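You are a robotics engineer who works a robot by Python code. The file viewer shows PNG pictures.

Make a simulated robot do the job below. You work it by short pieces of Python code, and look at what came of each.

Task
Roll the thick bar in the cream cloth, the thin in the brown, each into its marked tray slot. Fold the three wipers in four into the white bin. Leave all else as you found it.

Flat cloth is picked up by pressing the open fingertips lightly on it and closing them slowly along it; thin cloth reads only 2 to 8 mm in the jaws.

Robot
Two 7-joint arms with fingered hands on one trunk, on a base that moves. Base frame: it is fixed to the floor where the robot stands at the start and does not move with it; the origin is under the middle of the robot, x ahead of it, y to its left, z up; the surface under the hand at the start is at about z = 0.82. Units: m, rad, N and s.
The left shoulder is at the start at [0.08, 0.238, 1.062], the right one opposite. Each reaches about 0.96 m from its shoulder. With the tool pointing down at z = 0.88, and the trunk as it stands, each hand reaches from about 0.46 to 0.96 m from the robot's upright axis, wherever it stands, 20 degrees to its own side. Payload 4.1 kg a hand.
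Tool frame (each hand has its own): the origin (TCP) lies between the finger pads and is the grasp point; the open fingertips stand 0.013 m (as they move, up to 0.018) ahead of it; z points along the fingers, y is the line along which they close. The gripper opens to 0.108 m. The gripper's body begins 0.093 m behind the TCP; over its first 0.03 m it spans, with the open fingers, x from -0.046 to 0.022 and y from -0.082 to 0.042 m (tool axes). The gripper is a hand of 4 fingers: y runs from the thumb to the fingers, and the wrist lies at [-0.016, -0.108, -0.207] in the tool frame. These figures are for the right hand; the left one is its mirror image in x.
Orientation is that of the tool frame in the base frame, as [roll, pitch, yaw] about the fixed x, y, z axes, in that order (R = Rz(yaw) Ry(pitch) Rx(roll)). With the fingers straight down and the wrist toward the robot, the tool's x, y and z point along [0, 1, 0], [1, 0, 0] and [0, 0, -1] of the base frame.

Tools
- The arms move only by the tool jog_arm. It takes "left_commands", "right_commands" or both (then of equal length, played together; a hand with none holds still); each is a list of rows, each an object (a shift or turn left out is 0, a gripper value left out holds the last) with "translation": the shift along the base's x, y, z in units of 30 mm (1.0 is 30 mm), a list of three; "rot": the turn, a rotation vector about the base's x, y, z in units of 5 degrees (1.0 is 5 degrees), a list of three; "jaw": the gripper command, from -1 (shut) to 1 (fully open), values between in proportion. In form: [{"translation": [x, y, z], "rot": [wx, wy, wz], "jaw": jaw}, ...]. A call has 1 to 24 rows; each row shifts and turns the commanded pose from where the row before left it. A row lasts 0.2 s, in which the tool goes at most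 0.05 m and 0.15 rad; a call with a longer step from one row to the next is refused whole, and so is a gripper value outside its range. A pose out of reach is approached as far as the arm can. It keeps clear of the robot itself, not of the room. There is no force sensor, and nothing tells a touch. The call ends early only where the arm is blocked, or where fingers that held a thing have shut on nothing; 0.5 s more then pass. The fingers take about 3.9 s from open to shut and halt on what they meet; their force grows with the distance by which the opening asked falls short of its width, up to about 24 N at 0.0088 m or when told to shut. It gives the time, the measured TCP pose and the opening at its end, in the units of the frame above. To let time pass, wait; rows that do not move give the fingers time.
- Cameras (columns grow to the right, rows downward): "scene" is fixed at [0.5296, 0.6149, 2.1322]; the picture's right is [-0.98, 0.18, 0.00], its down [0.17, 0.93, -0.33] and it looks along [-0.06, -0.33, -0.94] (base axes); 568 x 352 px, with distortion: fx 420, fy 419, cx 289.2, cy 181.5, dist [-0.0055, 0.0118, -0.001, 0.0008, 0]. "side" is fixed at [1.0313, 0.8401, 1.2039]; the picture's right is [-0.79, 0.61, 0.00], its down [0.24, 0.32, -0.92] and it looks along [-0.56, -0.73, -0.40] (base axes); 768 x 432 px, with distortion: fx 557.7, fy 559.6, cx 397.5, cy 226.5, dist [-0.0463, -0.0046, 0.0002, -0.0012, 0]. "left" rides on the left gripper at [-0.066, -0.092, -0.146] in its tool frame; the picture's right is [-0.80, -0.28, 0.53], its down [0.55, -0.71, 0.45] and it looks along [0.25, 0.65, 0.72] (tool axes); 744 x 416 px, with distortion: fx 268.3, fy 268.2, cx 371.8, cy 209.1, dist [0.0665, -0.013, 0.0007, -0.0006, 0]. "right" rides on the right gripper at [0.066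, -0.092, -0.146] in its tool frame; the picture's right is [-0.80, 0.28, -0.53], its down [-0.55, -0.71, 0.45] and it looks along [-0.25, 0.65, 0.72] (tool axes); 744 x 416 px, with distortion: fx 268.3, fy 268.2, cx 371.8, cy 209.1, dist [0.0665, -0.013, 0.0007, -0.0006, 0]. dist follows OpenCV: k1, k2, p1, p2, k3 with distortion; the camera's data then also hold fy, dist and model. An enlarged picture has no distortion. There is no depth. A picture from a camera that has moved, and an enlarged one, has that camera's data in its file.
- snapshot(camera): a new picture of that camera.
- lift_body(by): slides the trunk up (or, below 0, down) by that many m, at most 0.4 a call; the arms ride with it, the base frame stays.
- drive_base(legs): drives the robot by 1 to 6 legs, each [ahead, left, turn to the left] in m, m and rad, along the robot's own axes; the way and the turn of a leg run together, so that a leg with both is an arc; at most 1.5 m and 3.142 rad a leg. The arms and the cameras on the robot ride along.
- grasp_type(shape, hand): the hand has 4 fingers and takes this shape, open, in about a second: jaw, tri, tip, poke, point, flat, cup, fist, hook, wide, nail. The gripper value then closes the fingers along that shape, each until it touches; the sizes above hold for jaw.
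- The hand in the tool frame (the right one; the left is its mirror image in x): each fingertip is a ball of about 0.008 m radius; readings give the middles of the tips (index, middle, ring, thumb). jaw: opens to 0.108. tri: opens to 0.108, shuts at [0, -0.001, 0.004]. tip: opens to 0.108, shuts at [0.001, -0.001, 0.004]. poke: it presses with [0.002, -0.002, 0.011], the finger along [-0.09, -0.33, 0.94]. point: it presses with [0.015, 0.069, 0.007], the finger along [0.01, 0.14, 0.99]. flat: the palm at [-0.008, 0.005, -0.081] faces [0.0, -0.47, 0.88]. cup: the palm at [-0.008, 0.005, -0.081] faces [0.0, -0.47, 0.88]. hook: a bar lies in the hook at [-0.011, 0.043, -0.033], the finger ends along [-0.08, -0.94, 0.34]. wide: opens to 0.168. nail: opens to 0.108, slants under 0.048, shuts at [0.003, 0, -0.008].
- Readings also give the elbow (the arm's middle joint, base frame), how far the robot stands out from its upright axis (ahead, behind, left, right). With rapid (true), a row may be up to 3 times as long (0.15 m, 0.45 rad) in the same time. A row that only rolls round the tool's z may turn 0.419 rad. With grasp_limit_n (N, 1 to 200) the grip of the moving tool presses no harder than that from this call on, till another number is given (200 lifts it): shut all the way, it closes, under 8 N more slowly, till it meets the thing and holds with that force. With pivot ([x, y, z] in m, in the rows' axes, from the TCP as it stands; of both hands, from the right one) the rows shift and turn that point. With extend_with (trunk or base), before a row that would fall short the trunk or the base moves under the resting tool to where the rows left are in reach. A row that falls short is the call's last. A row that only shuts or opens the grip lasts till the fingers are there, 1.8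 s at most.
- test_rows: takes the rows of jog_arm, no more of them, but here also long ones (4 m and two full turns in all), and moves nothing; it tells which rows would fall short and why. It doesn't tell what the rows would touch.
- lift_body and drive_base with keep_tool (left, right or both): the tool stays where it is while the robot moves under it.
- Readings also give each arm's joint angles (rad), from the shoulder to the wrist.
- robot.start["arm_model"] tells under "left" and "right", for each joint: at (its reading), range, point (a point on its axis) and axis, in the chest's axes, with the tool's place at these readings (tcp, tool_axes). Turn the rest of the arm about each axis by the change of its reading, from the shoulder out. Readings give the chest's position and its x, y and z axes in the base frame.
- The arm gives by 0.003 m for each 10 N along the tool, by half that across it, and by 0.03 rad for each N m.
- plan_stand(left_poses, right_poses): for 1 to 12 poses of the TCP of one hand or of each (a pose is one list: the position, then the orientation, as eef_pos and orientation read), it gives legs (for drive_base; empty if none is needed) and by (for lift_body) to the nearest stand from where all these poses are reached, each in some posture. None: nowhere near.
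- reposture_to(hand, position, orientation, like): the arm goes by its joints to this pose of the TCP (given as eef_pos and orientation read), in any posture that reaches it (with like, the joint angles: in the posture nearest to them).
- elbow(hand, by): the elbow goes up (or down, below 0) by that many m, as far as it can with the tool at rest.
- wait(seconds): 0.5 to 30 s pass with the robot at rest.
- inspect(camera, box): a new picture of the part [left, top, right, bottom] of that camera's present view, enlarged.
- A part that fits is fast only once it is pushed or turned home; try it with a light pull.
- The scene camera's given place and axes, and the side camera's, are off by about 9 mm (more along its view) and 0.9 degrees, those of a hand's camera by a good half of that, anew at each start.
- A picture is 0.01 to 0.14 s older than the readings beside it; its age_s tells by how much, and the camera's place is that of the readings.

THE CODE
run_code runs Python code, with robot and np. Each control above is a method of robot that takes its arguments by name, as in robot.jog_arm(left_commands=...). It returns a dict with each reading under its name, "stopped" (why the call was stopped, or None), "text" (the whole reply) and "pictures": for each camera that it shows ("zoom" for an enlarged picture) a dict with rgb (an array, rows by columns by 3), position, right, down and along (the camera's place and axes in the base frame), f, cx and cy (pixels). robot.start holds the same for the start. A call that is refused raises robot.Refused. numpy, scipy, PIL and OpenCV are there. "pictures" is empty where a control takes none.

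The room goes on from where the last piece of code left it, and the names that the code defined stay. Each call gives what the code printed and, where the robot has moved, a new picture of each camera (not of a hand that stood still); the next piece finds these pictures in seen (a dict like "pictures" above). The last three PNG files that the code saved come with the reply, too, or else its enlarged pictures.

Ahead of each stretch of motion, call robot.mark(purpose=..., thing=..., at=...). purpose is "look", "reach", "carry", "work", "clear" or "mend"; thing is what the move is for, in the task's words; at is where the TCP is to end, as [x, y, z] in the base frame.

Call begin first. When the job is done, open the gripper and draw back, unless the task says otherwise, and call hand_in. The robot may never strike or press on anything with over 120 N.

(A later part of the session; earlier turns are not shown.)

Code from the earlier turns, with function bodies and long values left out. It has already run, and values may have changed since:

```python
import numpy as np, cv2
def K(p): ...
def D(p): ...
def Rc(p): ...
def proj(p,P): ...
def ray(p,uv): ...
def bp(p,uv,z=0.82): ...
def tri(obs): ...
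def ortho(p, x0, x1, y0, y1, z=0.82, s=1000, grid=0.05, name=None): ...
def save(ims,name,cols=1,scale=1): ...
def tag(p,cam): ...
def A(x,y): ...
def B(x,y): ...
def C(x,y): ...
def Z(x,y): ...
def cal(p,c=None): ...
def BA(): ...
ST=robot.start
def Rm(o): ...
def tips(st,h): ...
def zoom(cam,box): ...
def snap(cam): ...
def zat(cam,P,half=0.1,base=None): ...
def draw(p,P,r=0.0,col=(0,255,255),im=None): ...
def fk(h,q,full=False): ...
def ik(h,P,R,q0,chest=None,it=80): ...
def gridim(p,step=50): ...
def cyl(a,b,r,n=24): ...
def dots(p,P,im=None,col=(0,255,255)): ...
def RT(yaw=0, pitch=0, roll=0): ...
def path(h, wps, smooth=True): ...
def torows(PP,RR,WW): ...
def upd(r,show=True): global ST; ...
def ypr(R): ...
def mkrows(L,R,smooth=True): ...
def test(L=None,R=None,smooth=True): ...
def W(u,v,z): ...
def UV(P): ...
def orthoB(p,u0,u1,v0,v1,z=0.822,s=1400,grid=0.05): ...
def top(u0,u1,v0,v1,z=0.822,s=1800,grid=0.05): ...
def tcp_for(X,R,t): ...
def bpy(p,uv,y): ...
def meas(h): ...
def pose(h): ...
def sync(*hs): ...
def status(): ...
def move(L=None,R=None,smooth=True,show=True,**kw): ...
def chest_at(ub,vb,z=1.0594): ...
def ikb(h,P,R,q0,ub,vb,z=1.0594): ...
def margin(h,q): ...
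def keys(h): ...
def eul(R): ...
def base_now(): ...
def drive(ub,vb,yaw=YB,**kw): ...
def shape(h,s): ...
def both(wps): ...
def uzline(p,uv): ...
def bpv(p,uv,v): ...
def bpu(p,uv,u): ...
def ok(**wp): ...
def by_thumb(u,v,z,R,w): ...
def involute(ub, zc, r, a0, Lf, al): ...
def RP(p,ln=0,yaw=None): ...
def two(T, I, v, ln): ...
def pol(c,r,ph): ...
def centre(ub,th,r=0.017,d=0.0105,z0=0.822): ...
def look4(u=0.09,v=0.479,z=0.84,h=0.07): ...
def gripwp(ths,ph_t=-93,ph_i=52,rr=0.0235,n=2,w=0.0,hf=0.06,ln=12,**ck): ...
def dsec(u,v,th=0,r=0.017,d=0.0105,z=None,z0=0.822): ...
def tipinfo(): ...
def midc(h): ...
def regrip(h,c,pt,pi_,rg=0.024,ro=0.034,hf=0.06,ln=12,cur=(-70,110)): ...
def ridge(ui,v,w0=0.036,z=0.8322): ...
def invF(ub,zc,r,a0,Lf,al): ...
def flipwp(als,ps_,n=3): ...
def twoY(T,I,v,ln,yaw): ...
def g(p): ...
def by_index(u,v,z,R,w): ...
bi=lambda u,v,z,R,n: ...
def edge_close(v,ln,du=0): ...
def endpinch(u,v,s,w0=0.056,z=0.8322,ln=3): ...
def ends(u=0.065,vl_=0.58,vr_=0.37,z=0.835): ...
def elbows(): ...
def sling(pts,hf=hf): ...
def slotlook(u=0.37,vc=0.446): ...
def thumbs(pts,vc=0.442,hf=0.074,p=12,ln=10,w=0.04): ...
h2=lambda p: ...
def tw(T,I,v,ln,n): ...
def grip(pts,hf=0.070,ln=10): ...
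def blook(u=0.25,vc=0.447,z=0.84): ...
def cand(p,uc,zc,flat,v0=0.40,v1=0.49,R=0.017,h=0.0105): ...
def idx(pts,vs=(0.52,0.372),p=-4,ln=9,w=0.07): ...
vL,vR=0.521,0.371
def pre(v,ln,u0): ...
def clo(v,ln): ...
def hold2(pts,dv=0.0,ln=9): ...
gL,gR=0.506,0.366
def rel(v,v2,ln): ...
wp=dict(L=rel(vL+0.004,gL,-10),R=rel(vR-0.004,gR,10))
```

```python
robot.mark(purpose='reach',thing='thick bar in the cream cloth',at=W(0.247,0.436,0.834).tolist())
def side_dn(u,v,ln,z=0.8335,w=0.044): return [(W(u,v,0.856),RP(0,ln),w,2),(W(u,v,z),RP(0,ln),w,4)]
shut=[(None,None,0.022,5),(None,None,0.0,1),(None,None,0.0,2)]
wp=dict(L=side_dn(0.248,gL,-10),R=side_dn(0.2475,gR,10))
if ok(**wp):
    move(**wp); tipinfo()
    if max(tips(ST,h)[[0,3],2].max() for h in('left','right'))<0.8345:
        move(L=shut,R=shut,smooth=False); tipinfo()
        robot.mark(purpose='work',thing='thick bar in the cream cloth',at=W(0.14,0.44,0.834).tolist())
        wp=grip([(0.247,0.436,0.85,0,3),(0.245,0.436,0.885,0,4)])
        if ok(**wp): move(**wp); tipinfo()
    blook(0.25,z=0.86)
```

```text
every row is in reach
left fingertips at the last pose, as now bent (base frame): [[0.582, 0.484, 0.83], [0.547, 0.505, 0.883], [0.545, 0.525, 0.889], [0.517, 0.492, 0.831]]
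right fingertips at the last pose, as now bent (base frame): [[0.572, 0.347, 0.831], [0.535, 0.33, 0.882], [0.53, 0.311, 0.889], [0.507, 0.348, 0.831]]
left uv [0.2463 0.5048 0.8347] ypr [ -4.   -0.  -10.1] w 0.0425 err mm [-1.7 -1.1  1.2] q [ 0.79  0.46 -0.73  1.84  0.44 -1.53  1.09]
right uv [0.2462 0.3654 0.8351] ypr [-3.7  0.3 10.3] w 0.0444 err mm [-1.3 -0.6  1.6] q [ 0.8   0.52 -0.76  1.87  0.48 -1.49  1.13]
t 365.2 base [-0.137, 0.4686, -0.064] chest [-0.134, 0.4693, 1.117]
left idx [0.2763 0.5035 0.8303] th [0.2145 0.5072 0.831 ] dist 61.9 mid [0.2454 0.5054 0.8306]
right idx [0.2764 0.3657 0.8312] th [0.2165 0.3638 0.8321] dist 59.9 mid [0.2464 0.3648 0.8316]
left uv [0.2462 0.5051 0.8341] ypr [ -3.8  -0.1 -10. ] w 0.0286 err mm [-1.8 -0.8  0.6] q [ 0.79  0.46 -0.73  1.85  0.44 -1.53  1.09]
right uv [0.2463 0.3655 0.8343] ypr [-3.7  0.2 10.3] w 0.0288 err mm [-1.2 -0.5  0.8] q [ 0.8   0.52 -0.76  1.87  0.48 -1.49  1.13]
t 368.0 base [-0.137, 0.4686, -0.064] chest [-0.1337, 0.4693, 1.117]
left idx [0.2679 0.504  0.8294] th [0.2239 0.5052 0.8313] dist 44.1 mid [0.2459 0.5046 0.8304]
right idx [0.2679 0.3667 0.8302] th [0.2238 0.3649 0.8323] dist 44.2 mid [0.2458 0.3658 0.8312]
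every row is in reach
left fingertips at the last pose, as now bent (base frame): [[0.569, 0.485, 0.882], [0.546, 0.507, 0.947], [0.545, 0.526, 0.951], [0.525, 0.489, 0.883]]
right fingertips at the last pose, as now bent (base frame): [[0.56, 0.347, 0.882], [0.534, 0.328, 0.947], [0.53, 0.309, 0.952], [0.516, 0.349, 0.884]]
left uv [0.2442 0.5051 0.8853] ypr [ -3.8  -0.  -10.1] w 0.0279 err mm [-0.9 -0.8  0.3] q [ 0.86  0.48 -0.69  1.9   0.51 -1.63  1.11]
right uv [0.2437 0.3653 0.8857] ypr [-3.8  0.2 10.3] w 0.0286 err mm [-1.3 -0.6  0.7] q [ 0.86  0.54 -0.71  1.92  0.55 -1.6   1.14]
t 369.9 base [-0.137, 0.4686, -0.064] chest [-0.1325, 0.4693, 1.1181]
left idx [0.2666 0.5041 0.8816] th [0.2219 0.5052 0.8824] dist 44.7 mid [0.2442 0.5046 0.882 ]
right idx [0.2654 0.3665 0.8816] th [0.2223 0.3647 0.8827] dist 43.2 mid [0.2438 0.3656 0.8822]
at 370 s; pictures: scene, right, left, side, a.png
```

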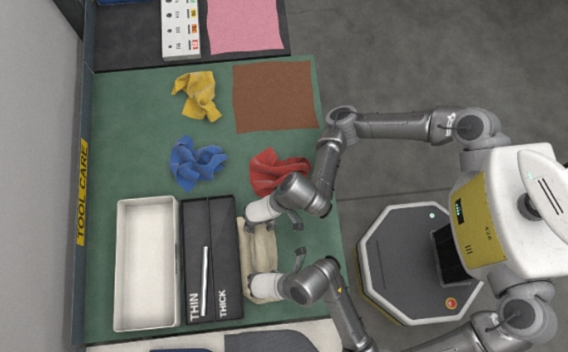

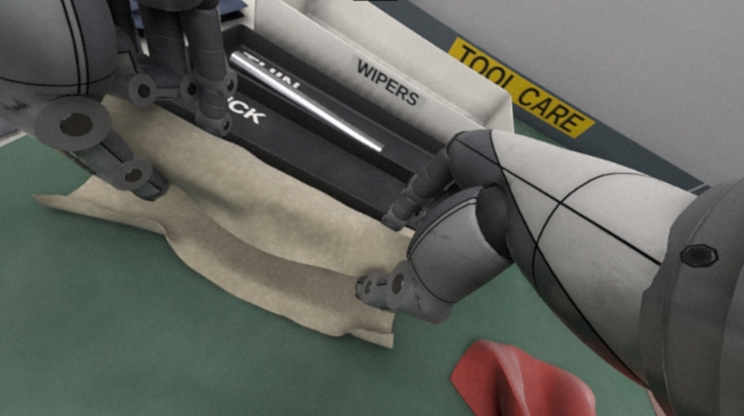

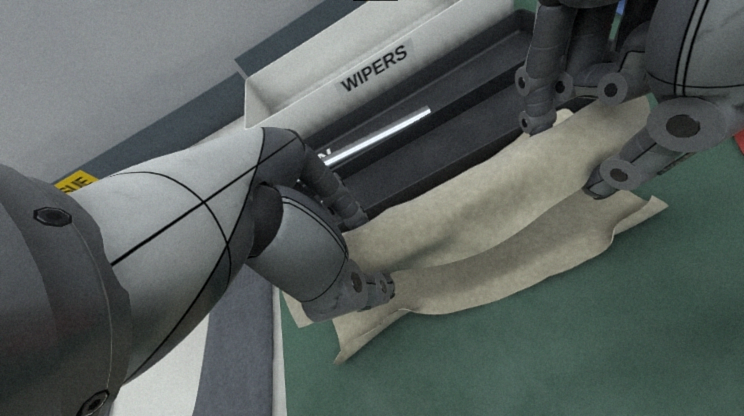

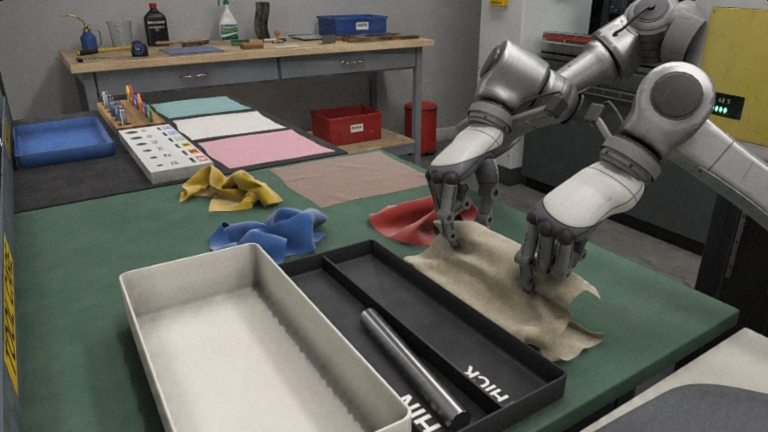

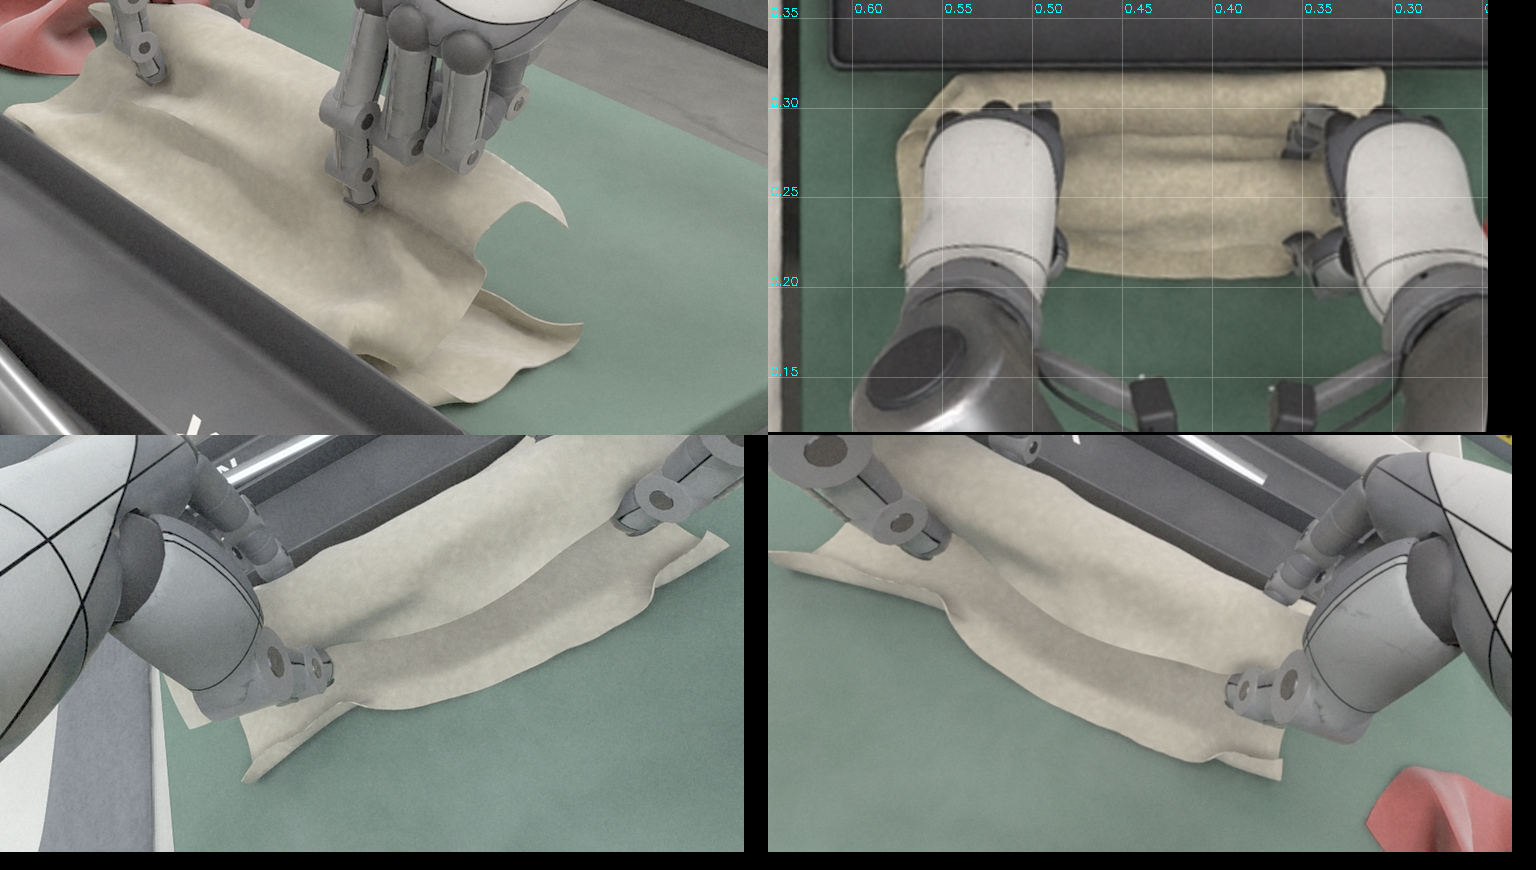

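```python
print([ (j['range']) for j in robot.start['arm_model']['left']['joints']] if 'joints' in robot.start['arm_model']['left'] else robot.start['arm_model']['left'])
wp=grip([(0.243,0.438,0.96,6,4),(0.225,0.44,1.03,14,4),(0.16,0.442,1.05,22,4)])
if ok(**wp):
    move(**wp); tipinfo(); elbows()
    save([g(zat('side',W(0.16,0.44,0.93),0.17)),top(0.0,0.3,0.24,0.64)],'a.png',2)
```

```text
{'at': [0.49218, 1.12382, 0.05934, 2.48343, 1.15209, -1.87937, 0.92904], 'range': [[-1.15192, 2.96706], [-0.40143, 2.56563], [-2.56563, 2.56563], [0.03491, 2.51327], [-2.86234, 2.86234], [-2.00713, 2.00713], [-3.00197, 3.00197]], 'point': [[0.0658, 0.1645, 0.0007], [0.0761, 0.2373, 0.0033], [0.1131, 0.3382, -0.0372], [0.2265, 0.57, -0.116], [0.2826, 0.5035, -0.0483], [0.3845, 0.371, 0.1151], [0.4179, 0.3711, 0.0714]], 'axis': [[0.0012, -0.955, -0.2966], [0.8795, -0.1401, 0.4547], [-0.3224, -0.8783, 0.353], [0.4014, -0.4646, -0.7893], [-0.2692, 0.7639, -0.5865], [-0.6366, -0.5982, -0.4868], [-0.6068, -0.0011, 0.7949]], 'slides': [False, False, False, False, False, False, False], 'tcp': [0.494, 0.3551, -0.0912], 'tool_axes': [[-0.0003, 1.0, 0.0012], [1.0, 0.0003, 0.0062], [0.0062, 0.0012, -1.0]]}
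every row is in reach
left fingertips at the last pose, as now bent (base frame): [[0.484, 0.496, 1.056], [0.439, 0.52, 1.107], [0.436, 0.54, 1.11], [0.443, 0.501, 1.04]]
right fingertips at the last pose, as now bent (base frame): [[0.475, 0.359, 1.056], [0.427, 0.341, 1.107], [0.422, 0.323, 1.11], [0.435, 0.36, 1.041]]
left uv [0.1598 0.5113 1.0503] ypr [-7.7 22.  -9.1] w 0.0277 err mm [-0.2 -0.7  0.3] q [ 0.96  0.54 -0.66  2.37  0.34 -1.9   1.22]
right uv [0.1595 0.371  1.0511] ypr [-0.  22.4  9.5] w 0.0277 err mm [-0.6 -1.   1.1] q [ 0.98  0.59 -0.7   2.38  0.36 -1.88  1.28]
t 373.3 base [-0.137, 0.4686, -0.064] chest [-0.1327, 0.4692, 1.117]
left idx [0.1814 0.5082 1.0552] th [0.1401 0.5115 1.0394] dist 44.3 mid [0.1608 0.5098 1.0473]
right idx [0.1811 0.3721 1.0554] th [0.1403 0.3711 1.0396] dist 43.8 mid [0.1607 0.3716 1.0475]
left elbow [-0.0289  0.8059  0.962 ]
right elbow [-0.0283  0.0633  0.974 ]
at 375 s; pictures: scene, right, left, side, a.png
```

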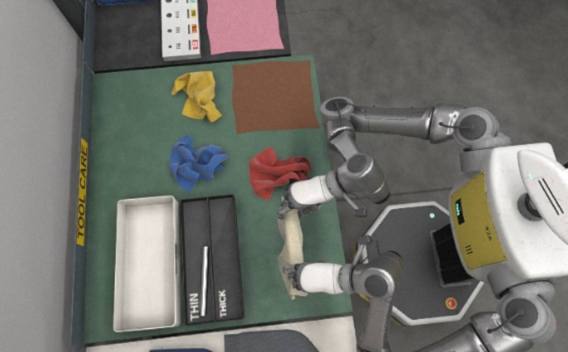

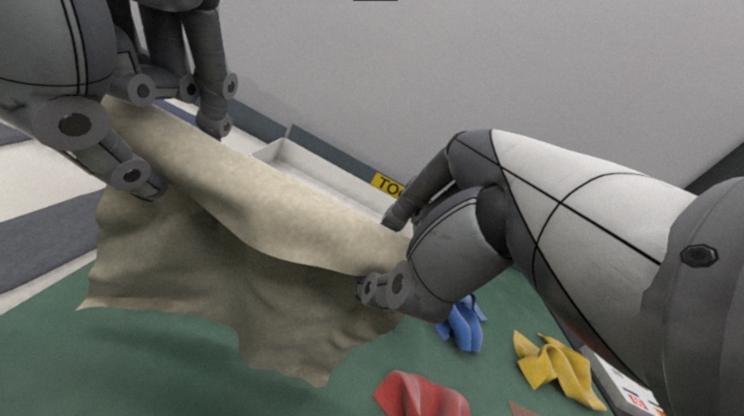

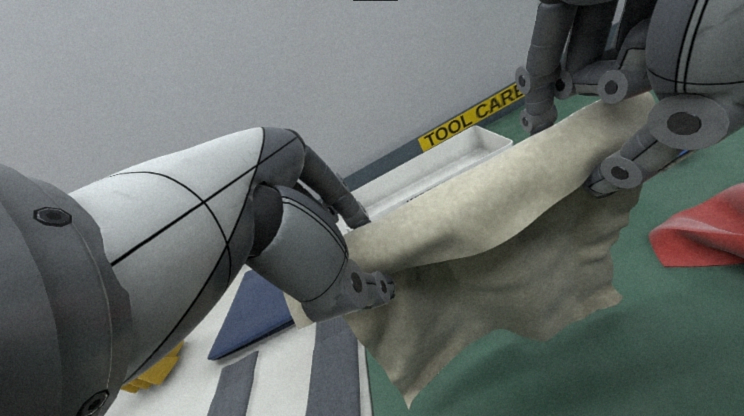

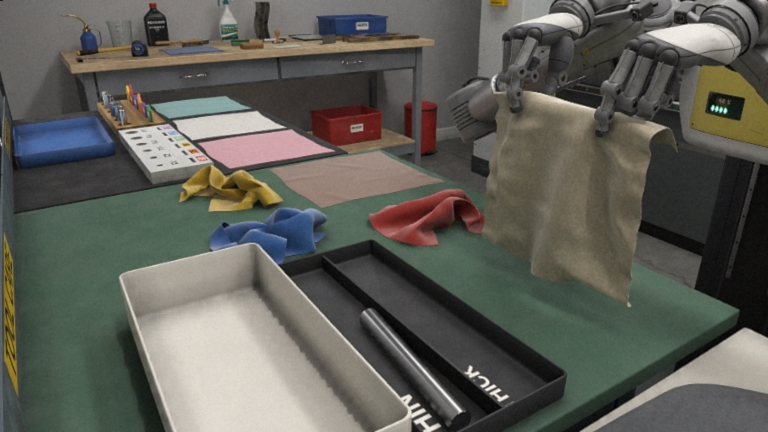

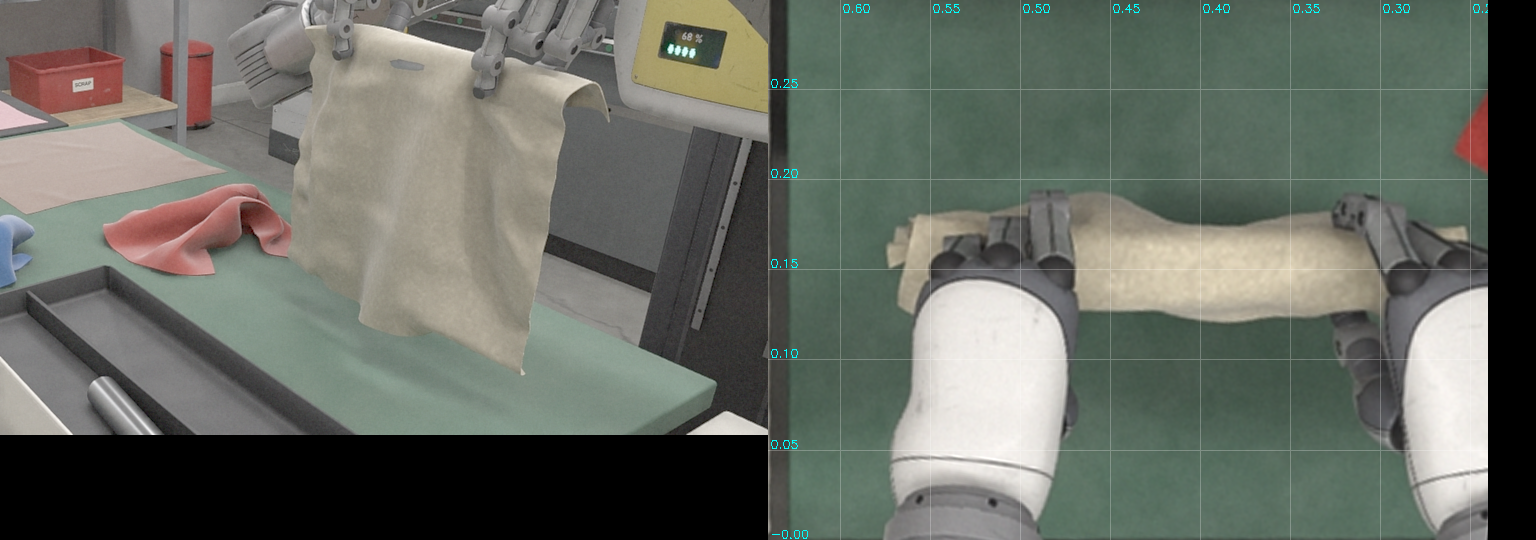

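```python
pl,pr,ps=cal(snap('left')),cal(snap('right')),cal(snap('side'))
X,e=tri([(pl,(409,409)),(pr,(77,309)),(ps,(629,305))]); print(UV(X),np.round(e,4))
X,e=tri([(pl,(621,298)),(ps,(482,234))]); print(UV(X),np.round(e,4))
drive(-0.575,0.44); status(); elbows()
```

```text
[0.1652 0.5707 0.8548] [0.0012 0.0023 0.0011]
[0.1856 0.3303 0.8584] [0.0031 0.0031]
base uv [-0.5767  0.4409  0.    ] -4.068000345428844
left uv [0.0238 0.5089 1.0502] ypr [-8.  21.9 -9.1] w 0.0277 err mm [0. 0. 0.] q [ 0.96  0.54 -0.66  2.37  0.35 -1.9   1.22]
right uv [0.0233 0.3686 1.0508] ypr [-0.2 22.4  9.5] w 0.0277 err mm [0. 0. 0.] q [ 0.98  0.59 -0.7   2.38  0.36 -1.88  1.28]
t 378.0 base [-0.276, 0.4784, -0.071] chest [-0.2686, 0.4783, 1.117]
left elbow [-0.1641  0.8038  0.962 ]
right elbow [-0.1665  0.062   0.974 ]
at 378 s; pictures: scene, right, left, side
```

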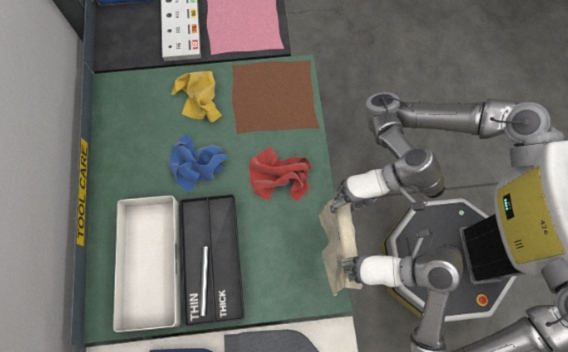

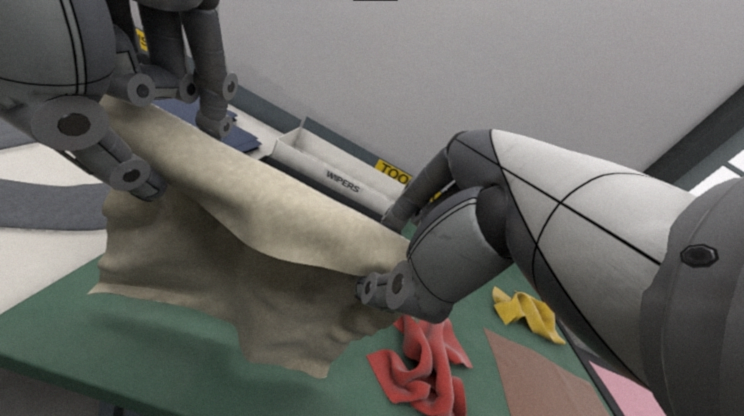

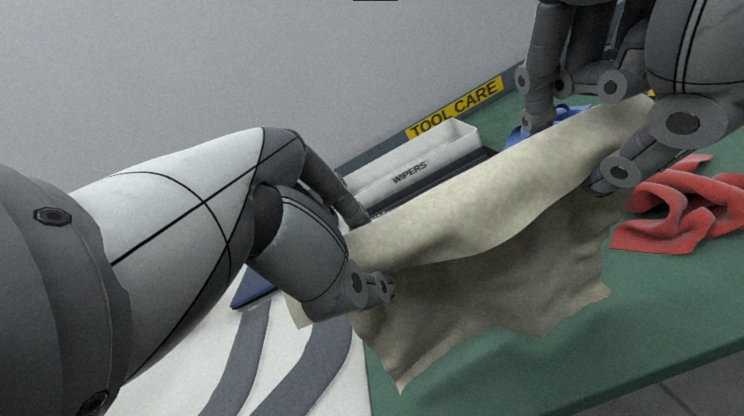

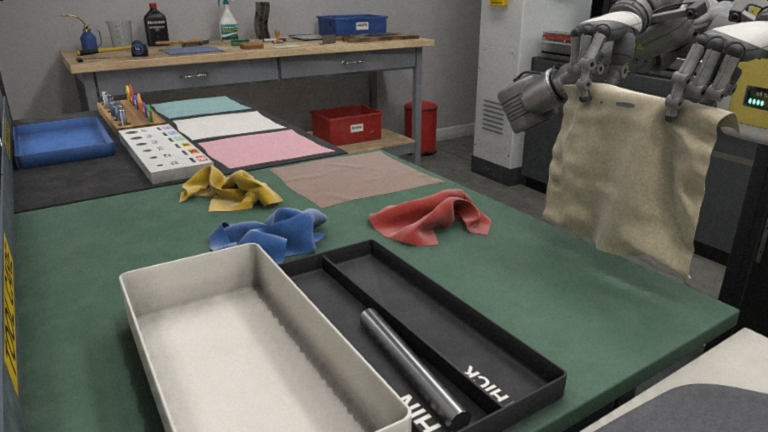

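```python
for p1 in (22,16):
    wp=grip([(-0.04,0.44,1.03,p1,4),(-0.04,0.44,0.985,p1-6,3),(0.02,0.44,0.965,8,3),(0.085,0.44,0.905,2,4),(0.135,0.44,0.852,0,4)])
    print(p1); r=robot.test_rows(**{h+'_commands':v for h,v in mkrows(wp['L'],wp['R'])[0].items()}); print(r['text'][:600])
```

```text
22
left hand would fall short: row 3, 4 (row 3: joint 4, 6 at its end (1 is at the shoulder); short by 0.009 m and 0.0 rad; another posture of the arm reaches the last pose; with extend_with the robot looks for a place from which the rows are in reach)
right hand would fall short: row 3, 4 (row 3: joint 4, 6 at its end (1 is at the shoulder); short by 0.009 m and 0.0 rad; another posture of the arm reaches the last pose; with extend_with the robot looks for a place from which the rows are in reach)
left fingertips at the last pose, as now bent (base frame): [[0.459, 0.496, 0.849], [0.437, 0.52, 0
16
left hand would fall short: row 3, 4 (row 3: joint 4, 6 at its end (1 is at the shoulder); short by 0.005 m and 0.0 rad; another posture of the arm reaches the last pose; with extend_with the robot looks for a place from which the rows are in reach)
right hand would fall short: row 3, 4 (row 3: joint 4, 6 at its end (1 is at the shoulder); short by 0.005 m and 0.0 rad; another posture of the arm reaches the last pose; with extend_with the robot looks for a place from which the rows are in reach)
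left fingertips at the last pose, as now bent (base frame): [[0.459, 0.496, 0.849], [0.437, 0.52, 0
at 383 s; pictures: scene, side
```

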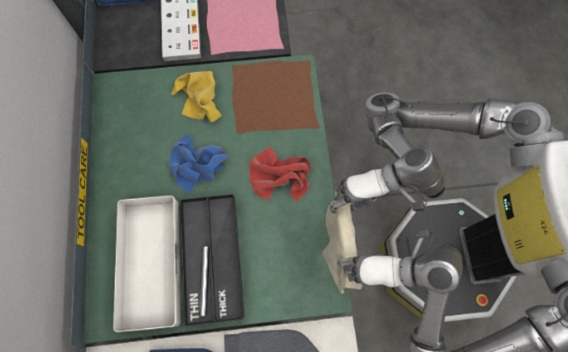

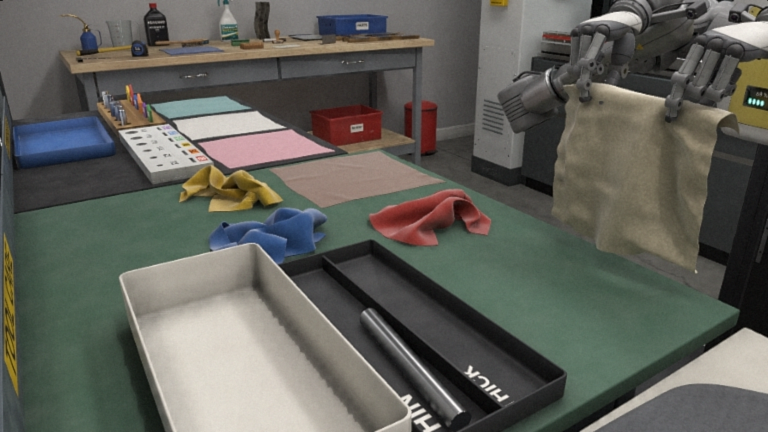

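```python
wp=grip([(-0.029,0.44,1.028,15,4),(-0.036,0.44,0.995,10,2),(-0.03,0.44,0.975,8,2),(0.03,0.44,0.95,5,3),(0.09,0.44,0.897,2,4),(0.137,0.44,0.852,0,4)])
if ok(**wp):
    move(**wp); tipinfo(); elbows(); look4(0.07,0.44,0.835,0.14)
```

```text
every row is in reach
left fingertips at the last pose, as now bent (base frame): [[0.461, 0.496, 0.849], [0.439, 0.52, 0.914], [0.437, 0.539, 0.918], [0.418, 0.502, 0.849]]
right fingertips at the last pose, as now bent (base frame): [[0.453, 0.36, 0.849], [0.427, 0.341, 0.914], [0.423, 0.322, 0.918], [0.409, 0.362, 0.849]]
left uv [0.1363 0.51   0.8519] ypr [-3.8  0.1 -9.7] w 0.0277 err mm [-0.7  0.1 -0.1] q [ 0.96  0.61 -0.91  1.81  0.6  -1.4   1.24]
right uv [0.1366 0.3695 0.8513] ypr [-4.1 -0.3  9.8] w 0.0275 err mm [-0.4 -0.5 -0.7] q [ 0.96  0.61 -0.91  1.8   0.61 -1.4   1.24]
t 387.5 base [-0.2759, 0.4784, -0.071] chest [-0.2677, 0.4783, 1.1164]
left idx [0.1582 0.507  0.8485] th [0.114  0.5102 0.849 ] dist 44.3 mid [0.1361 0.5086 0.8488]
right idx [0.1582 0.3705 0.847 ] th [0.1145 0.3696 0.848 ] dist 43.7 mid [0.1364 0.37   0.8475]
left elbow [-0.1726  0.8263  0.963 ]
right elbow [-0.1741  0.0555  0.964 ]
at 389 s; pictures: scene, right, left, side, a.png
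```

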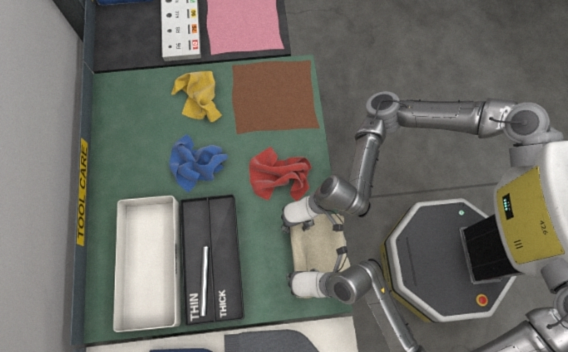

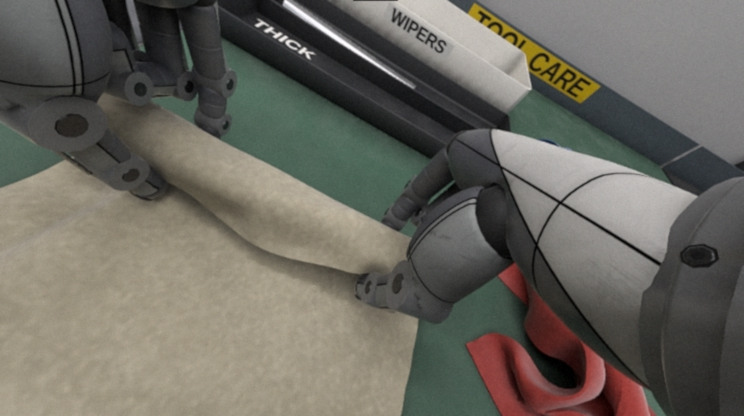

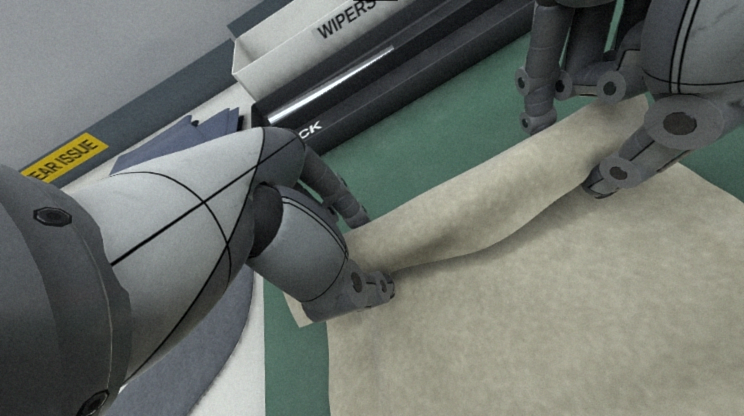

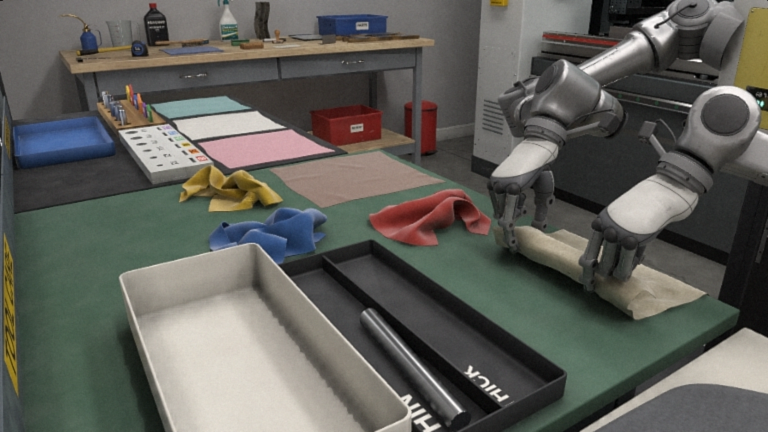

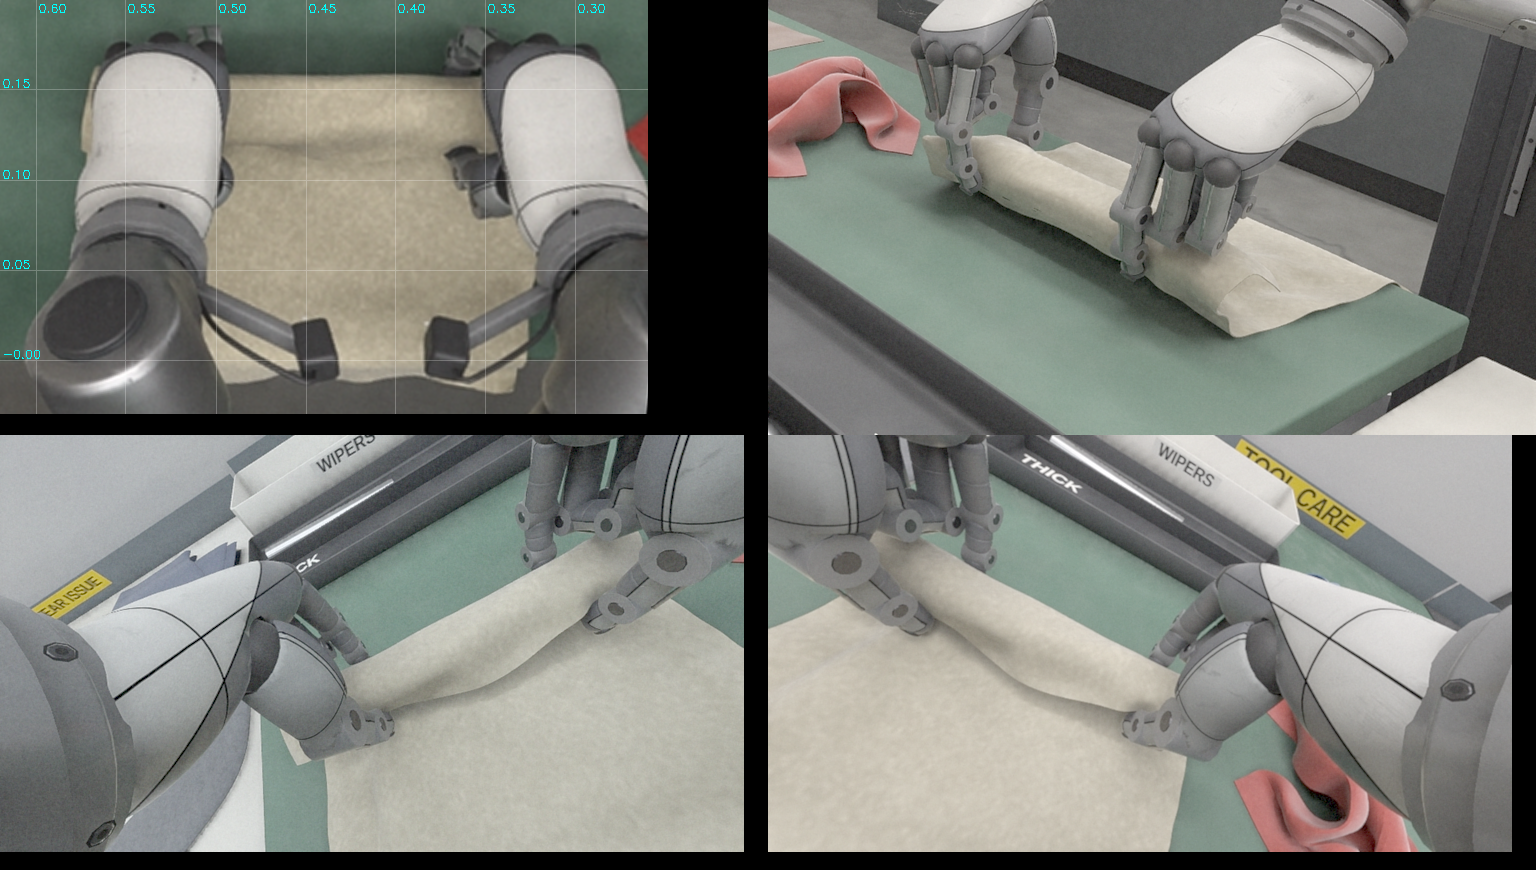

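```python
wp=grip([(0.146,0.44,0.8345,0,4)])
if ok(**wp):
    move(show=False,**wp); tipinfo()
    robot.mark(purpose='reach',thing='cream cloth',at=W(-0.03,0.445,0.80).tolist())
    eL,eR=0.535,0.355
    def go(v0,v1,s):
        R1=RP(57,-5*s)
        return [(W(0.146,v0,0.8355),RP(0,-10*s),0.04,2),(W(0.146,v0,0.838),RP(0,-10*s),0.052,3),(W(0.135,v0,0.885),RP(6,-10*s),0.056,3),
                (W(0.04,(v0+v1)/2,0.895),RP(32,-7*s),0.06,5),(W(-0.035,v1,0.86),RP(52,-5*s),0.07,4),(by_index(-0.008,v1,0.845,R1,0.075),R1,0.075,4)]
    wp=dict(L=go(0.51,eL,1),R=go(0.37,eR,-1))
    if ok(**wp): move(**wp); tipinfo(); elbows(); look4(0.07,0.44,0.83,0.14)
```

```text
every row is in reach
left fingertips at the last pose, as now bent (base frame): [[0.47, 0.495, 0.831], [0.448, 0.519, 0.896], [0.446, 0.538, 0.9], [0.427, 0.501, 0.832]]
right fingertips at the last pose, as now bent (base frame): [[0.461, 0.359, 0.831], [0.436, 0.34, 0.897], [0.432, 0.321, 0.9], [0.417, 0.361, 0.832]]
left idx [0.1666 0.5071 0.8308] th [0.1224 0.5102 0.8313] dist 44.3 mid [0.1445 0.5087 0.831 ]
right idx [0.1669 0.3705 0.8314] th [0.1227 0.3696 0.8313] dist 44.2 mid [0.1448 0.37   0.8314]
every row is in reach
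left fingertips at the last pose, as now bent (base frame): [[0.284, 0.533, 0.825], [0.216, 0.555, 0.841], [0.211, 0.574, 0.842], [0.259, 0.538, 0.789]]
right fingertips at the last pose, as now bent (base frame): [[0.272, 0.357, 0.825], [0.202, 0.346, 0.841], [0.195, 0.328, 0.842], [0.247, 0.357, 0.789]]
left uv [-0.0381  0.5351  0.809 ] ypr [-8.  57.1 -2.7] w 0.0766 err mm [-2.1 -0.   0.6] q [ 0.42  0.71 -1.32  2.03 -1.12 -1.34  1.79]
right uv [-0.037   0.3544  0.8088] ypr [ 0.1 57.   2.5] w 0.0755 err mm [-0.9 -0.2  0.4] q [ 0.44  0.68 -1.33  2.02 -1.11 -1.35  1.78]
t 396.6 base [-0.2759, 0.4784, -0.071] chest [-0.2719, 0.4787, 1.1168]
left idx [-0.0099  0.5352  0.8451] th [-0.0599  0.5397  0.7695] dist 90.8 mid [-0.0349  0.5374  0.8073]
right idx [-0.0097  0.3542  0.8443] th [-0.058   0.3497  0.7699] dist 88.8 mid [-0.0339  0.352   0.8071]
left elbow [-0.3385  0.8944  0.842 ]
right elbow [-0.3345 -0.0044  0.839 ]
at 397 s; pictures: scene, right, left, side, a.png
```

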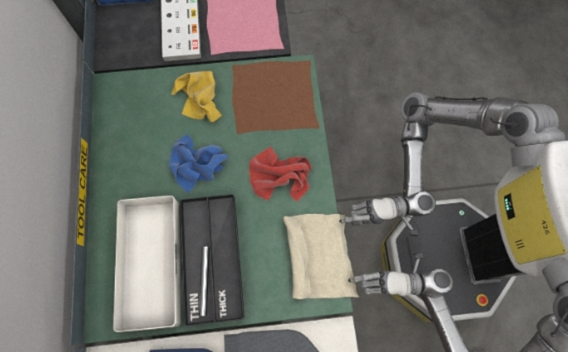

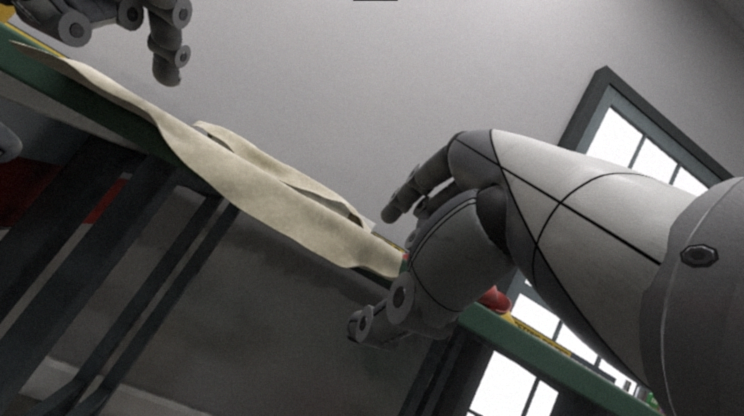

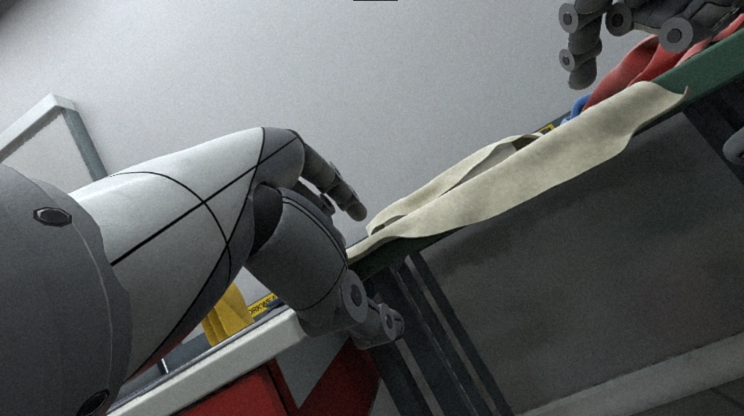

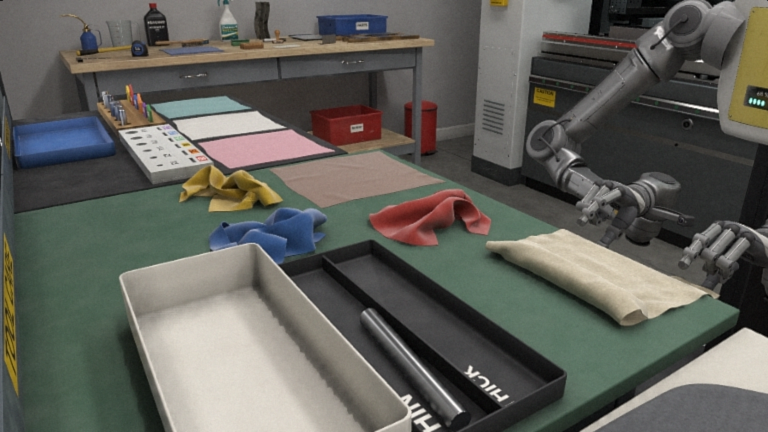

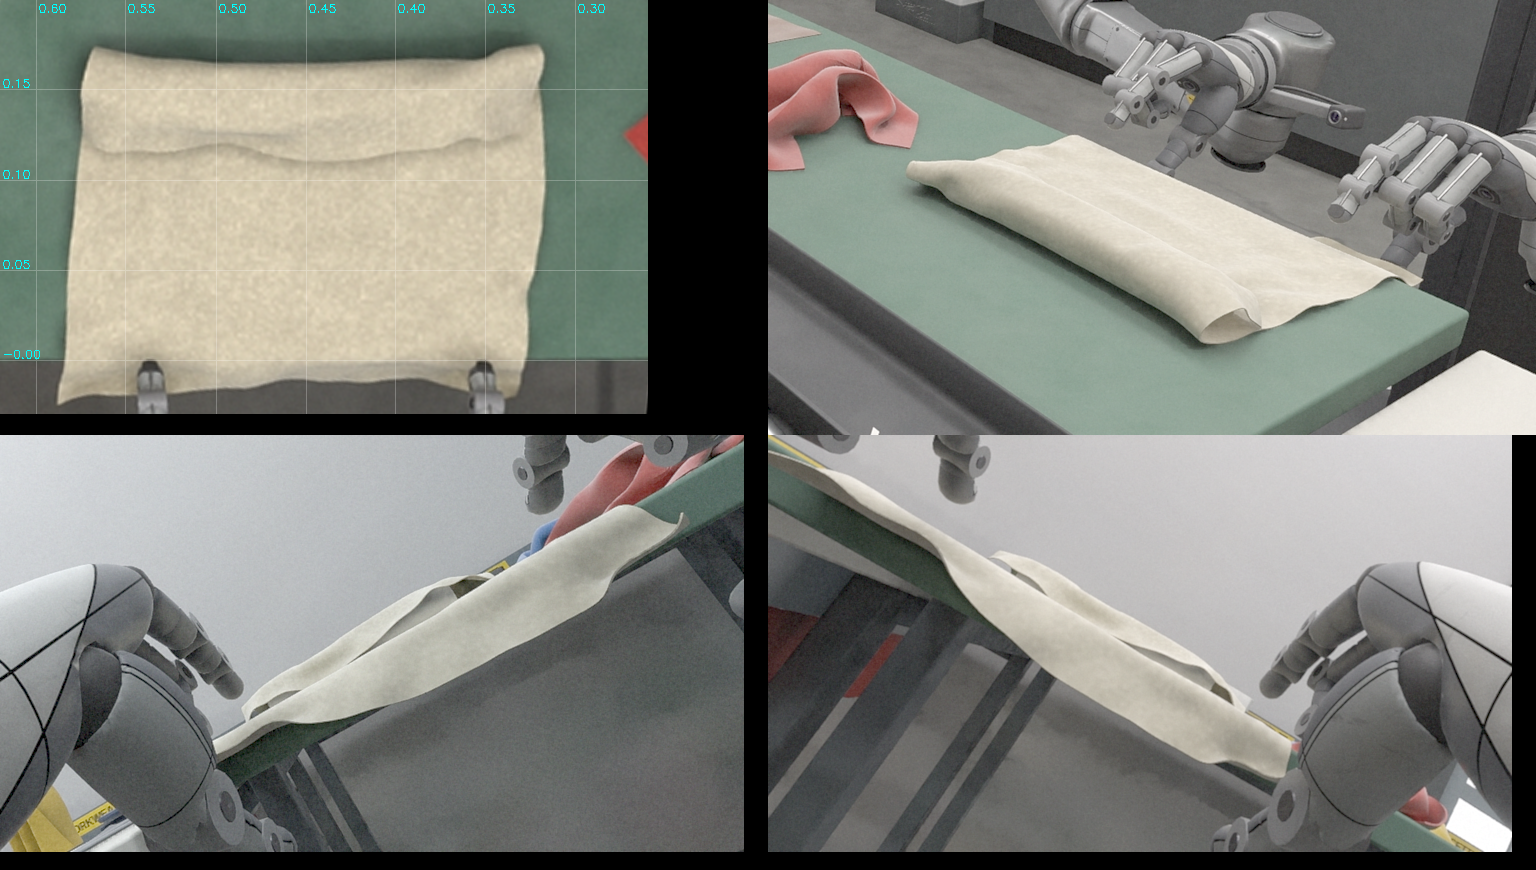

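```python
def edge_up(v,ln,du=0.0):
    R=RP(55,ln)
    return [(by_thumb(-0.0125+du,v,0.783,R,0.052),R,0.052,5),(by_thumb(-0.0115+du,v,0.806,R,0.036),R,0.036,4),(by_thumb(-0.0115+du,v,0.817,R,0.018),R,0.018,4),(W(-0.009+du,v,0.830),R,0.0,2),(None,None,0.0,3)]
wp=dict(L=edge_up(eL,-5,0.001),R=edge_up(eR,5,0.0005))
if ok(smooth=False,**wp): move(smooth=False,**wp); tipinfo(); look4(0.03,0.44,0.83,0.14)
```

```text
every row is in reach
left fingertips at the last pose, as now bent (base frame): [[0.325, 0.532, 0.865], [0.255, 0.551, 0.855], [0.247, 0.57, 0.857], [0.274, 0.541, 0.792]]
right fingertips at the last pose, as now bent (base frame): [[0.313, 0.354, 0.865], [0.24, 0.345, 0.856], [0.231, 0.327, 0.856], [0.261, 0.352, 0.792]]
left uv [-0.0101  0.5347  0.8313] ypr [-8.  55.4 -2.6] w 0.0 err mm [-2.2 -0.1  1.3] q [ 0.48  0.71 -1.27  2.05 -1.   -1.32  1.73]
right uv [-0.0092  0.356   0.8314] ypr [ 0.  55.3  2.8] w 0.0 err mm [-0.6  1.   1.4] q [ 0.5   0.68 -1.29  2.04 -0.99 -1.33  1.72]
t 400.7 base [-0.2759, 0.4784, -0.071] chest [-0.2719, 0.4787, 1.1177]
left idx [-0.0017  0.5335  0.8349] th [-0.0126  0.5334  0.8204] dist 18.1 mid [-0.0072  0.5334  0.8276]
right idx [-0.0023  0.3583  0.8332] th [-0.0105  0.3571  0.8199] dist 15.7 mid [-0.0064  0.3577  0.8266]
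at 404 s; pictures: scene, right, left, side, a.png
```

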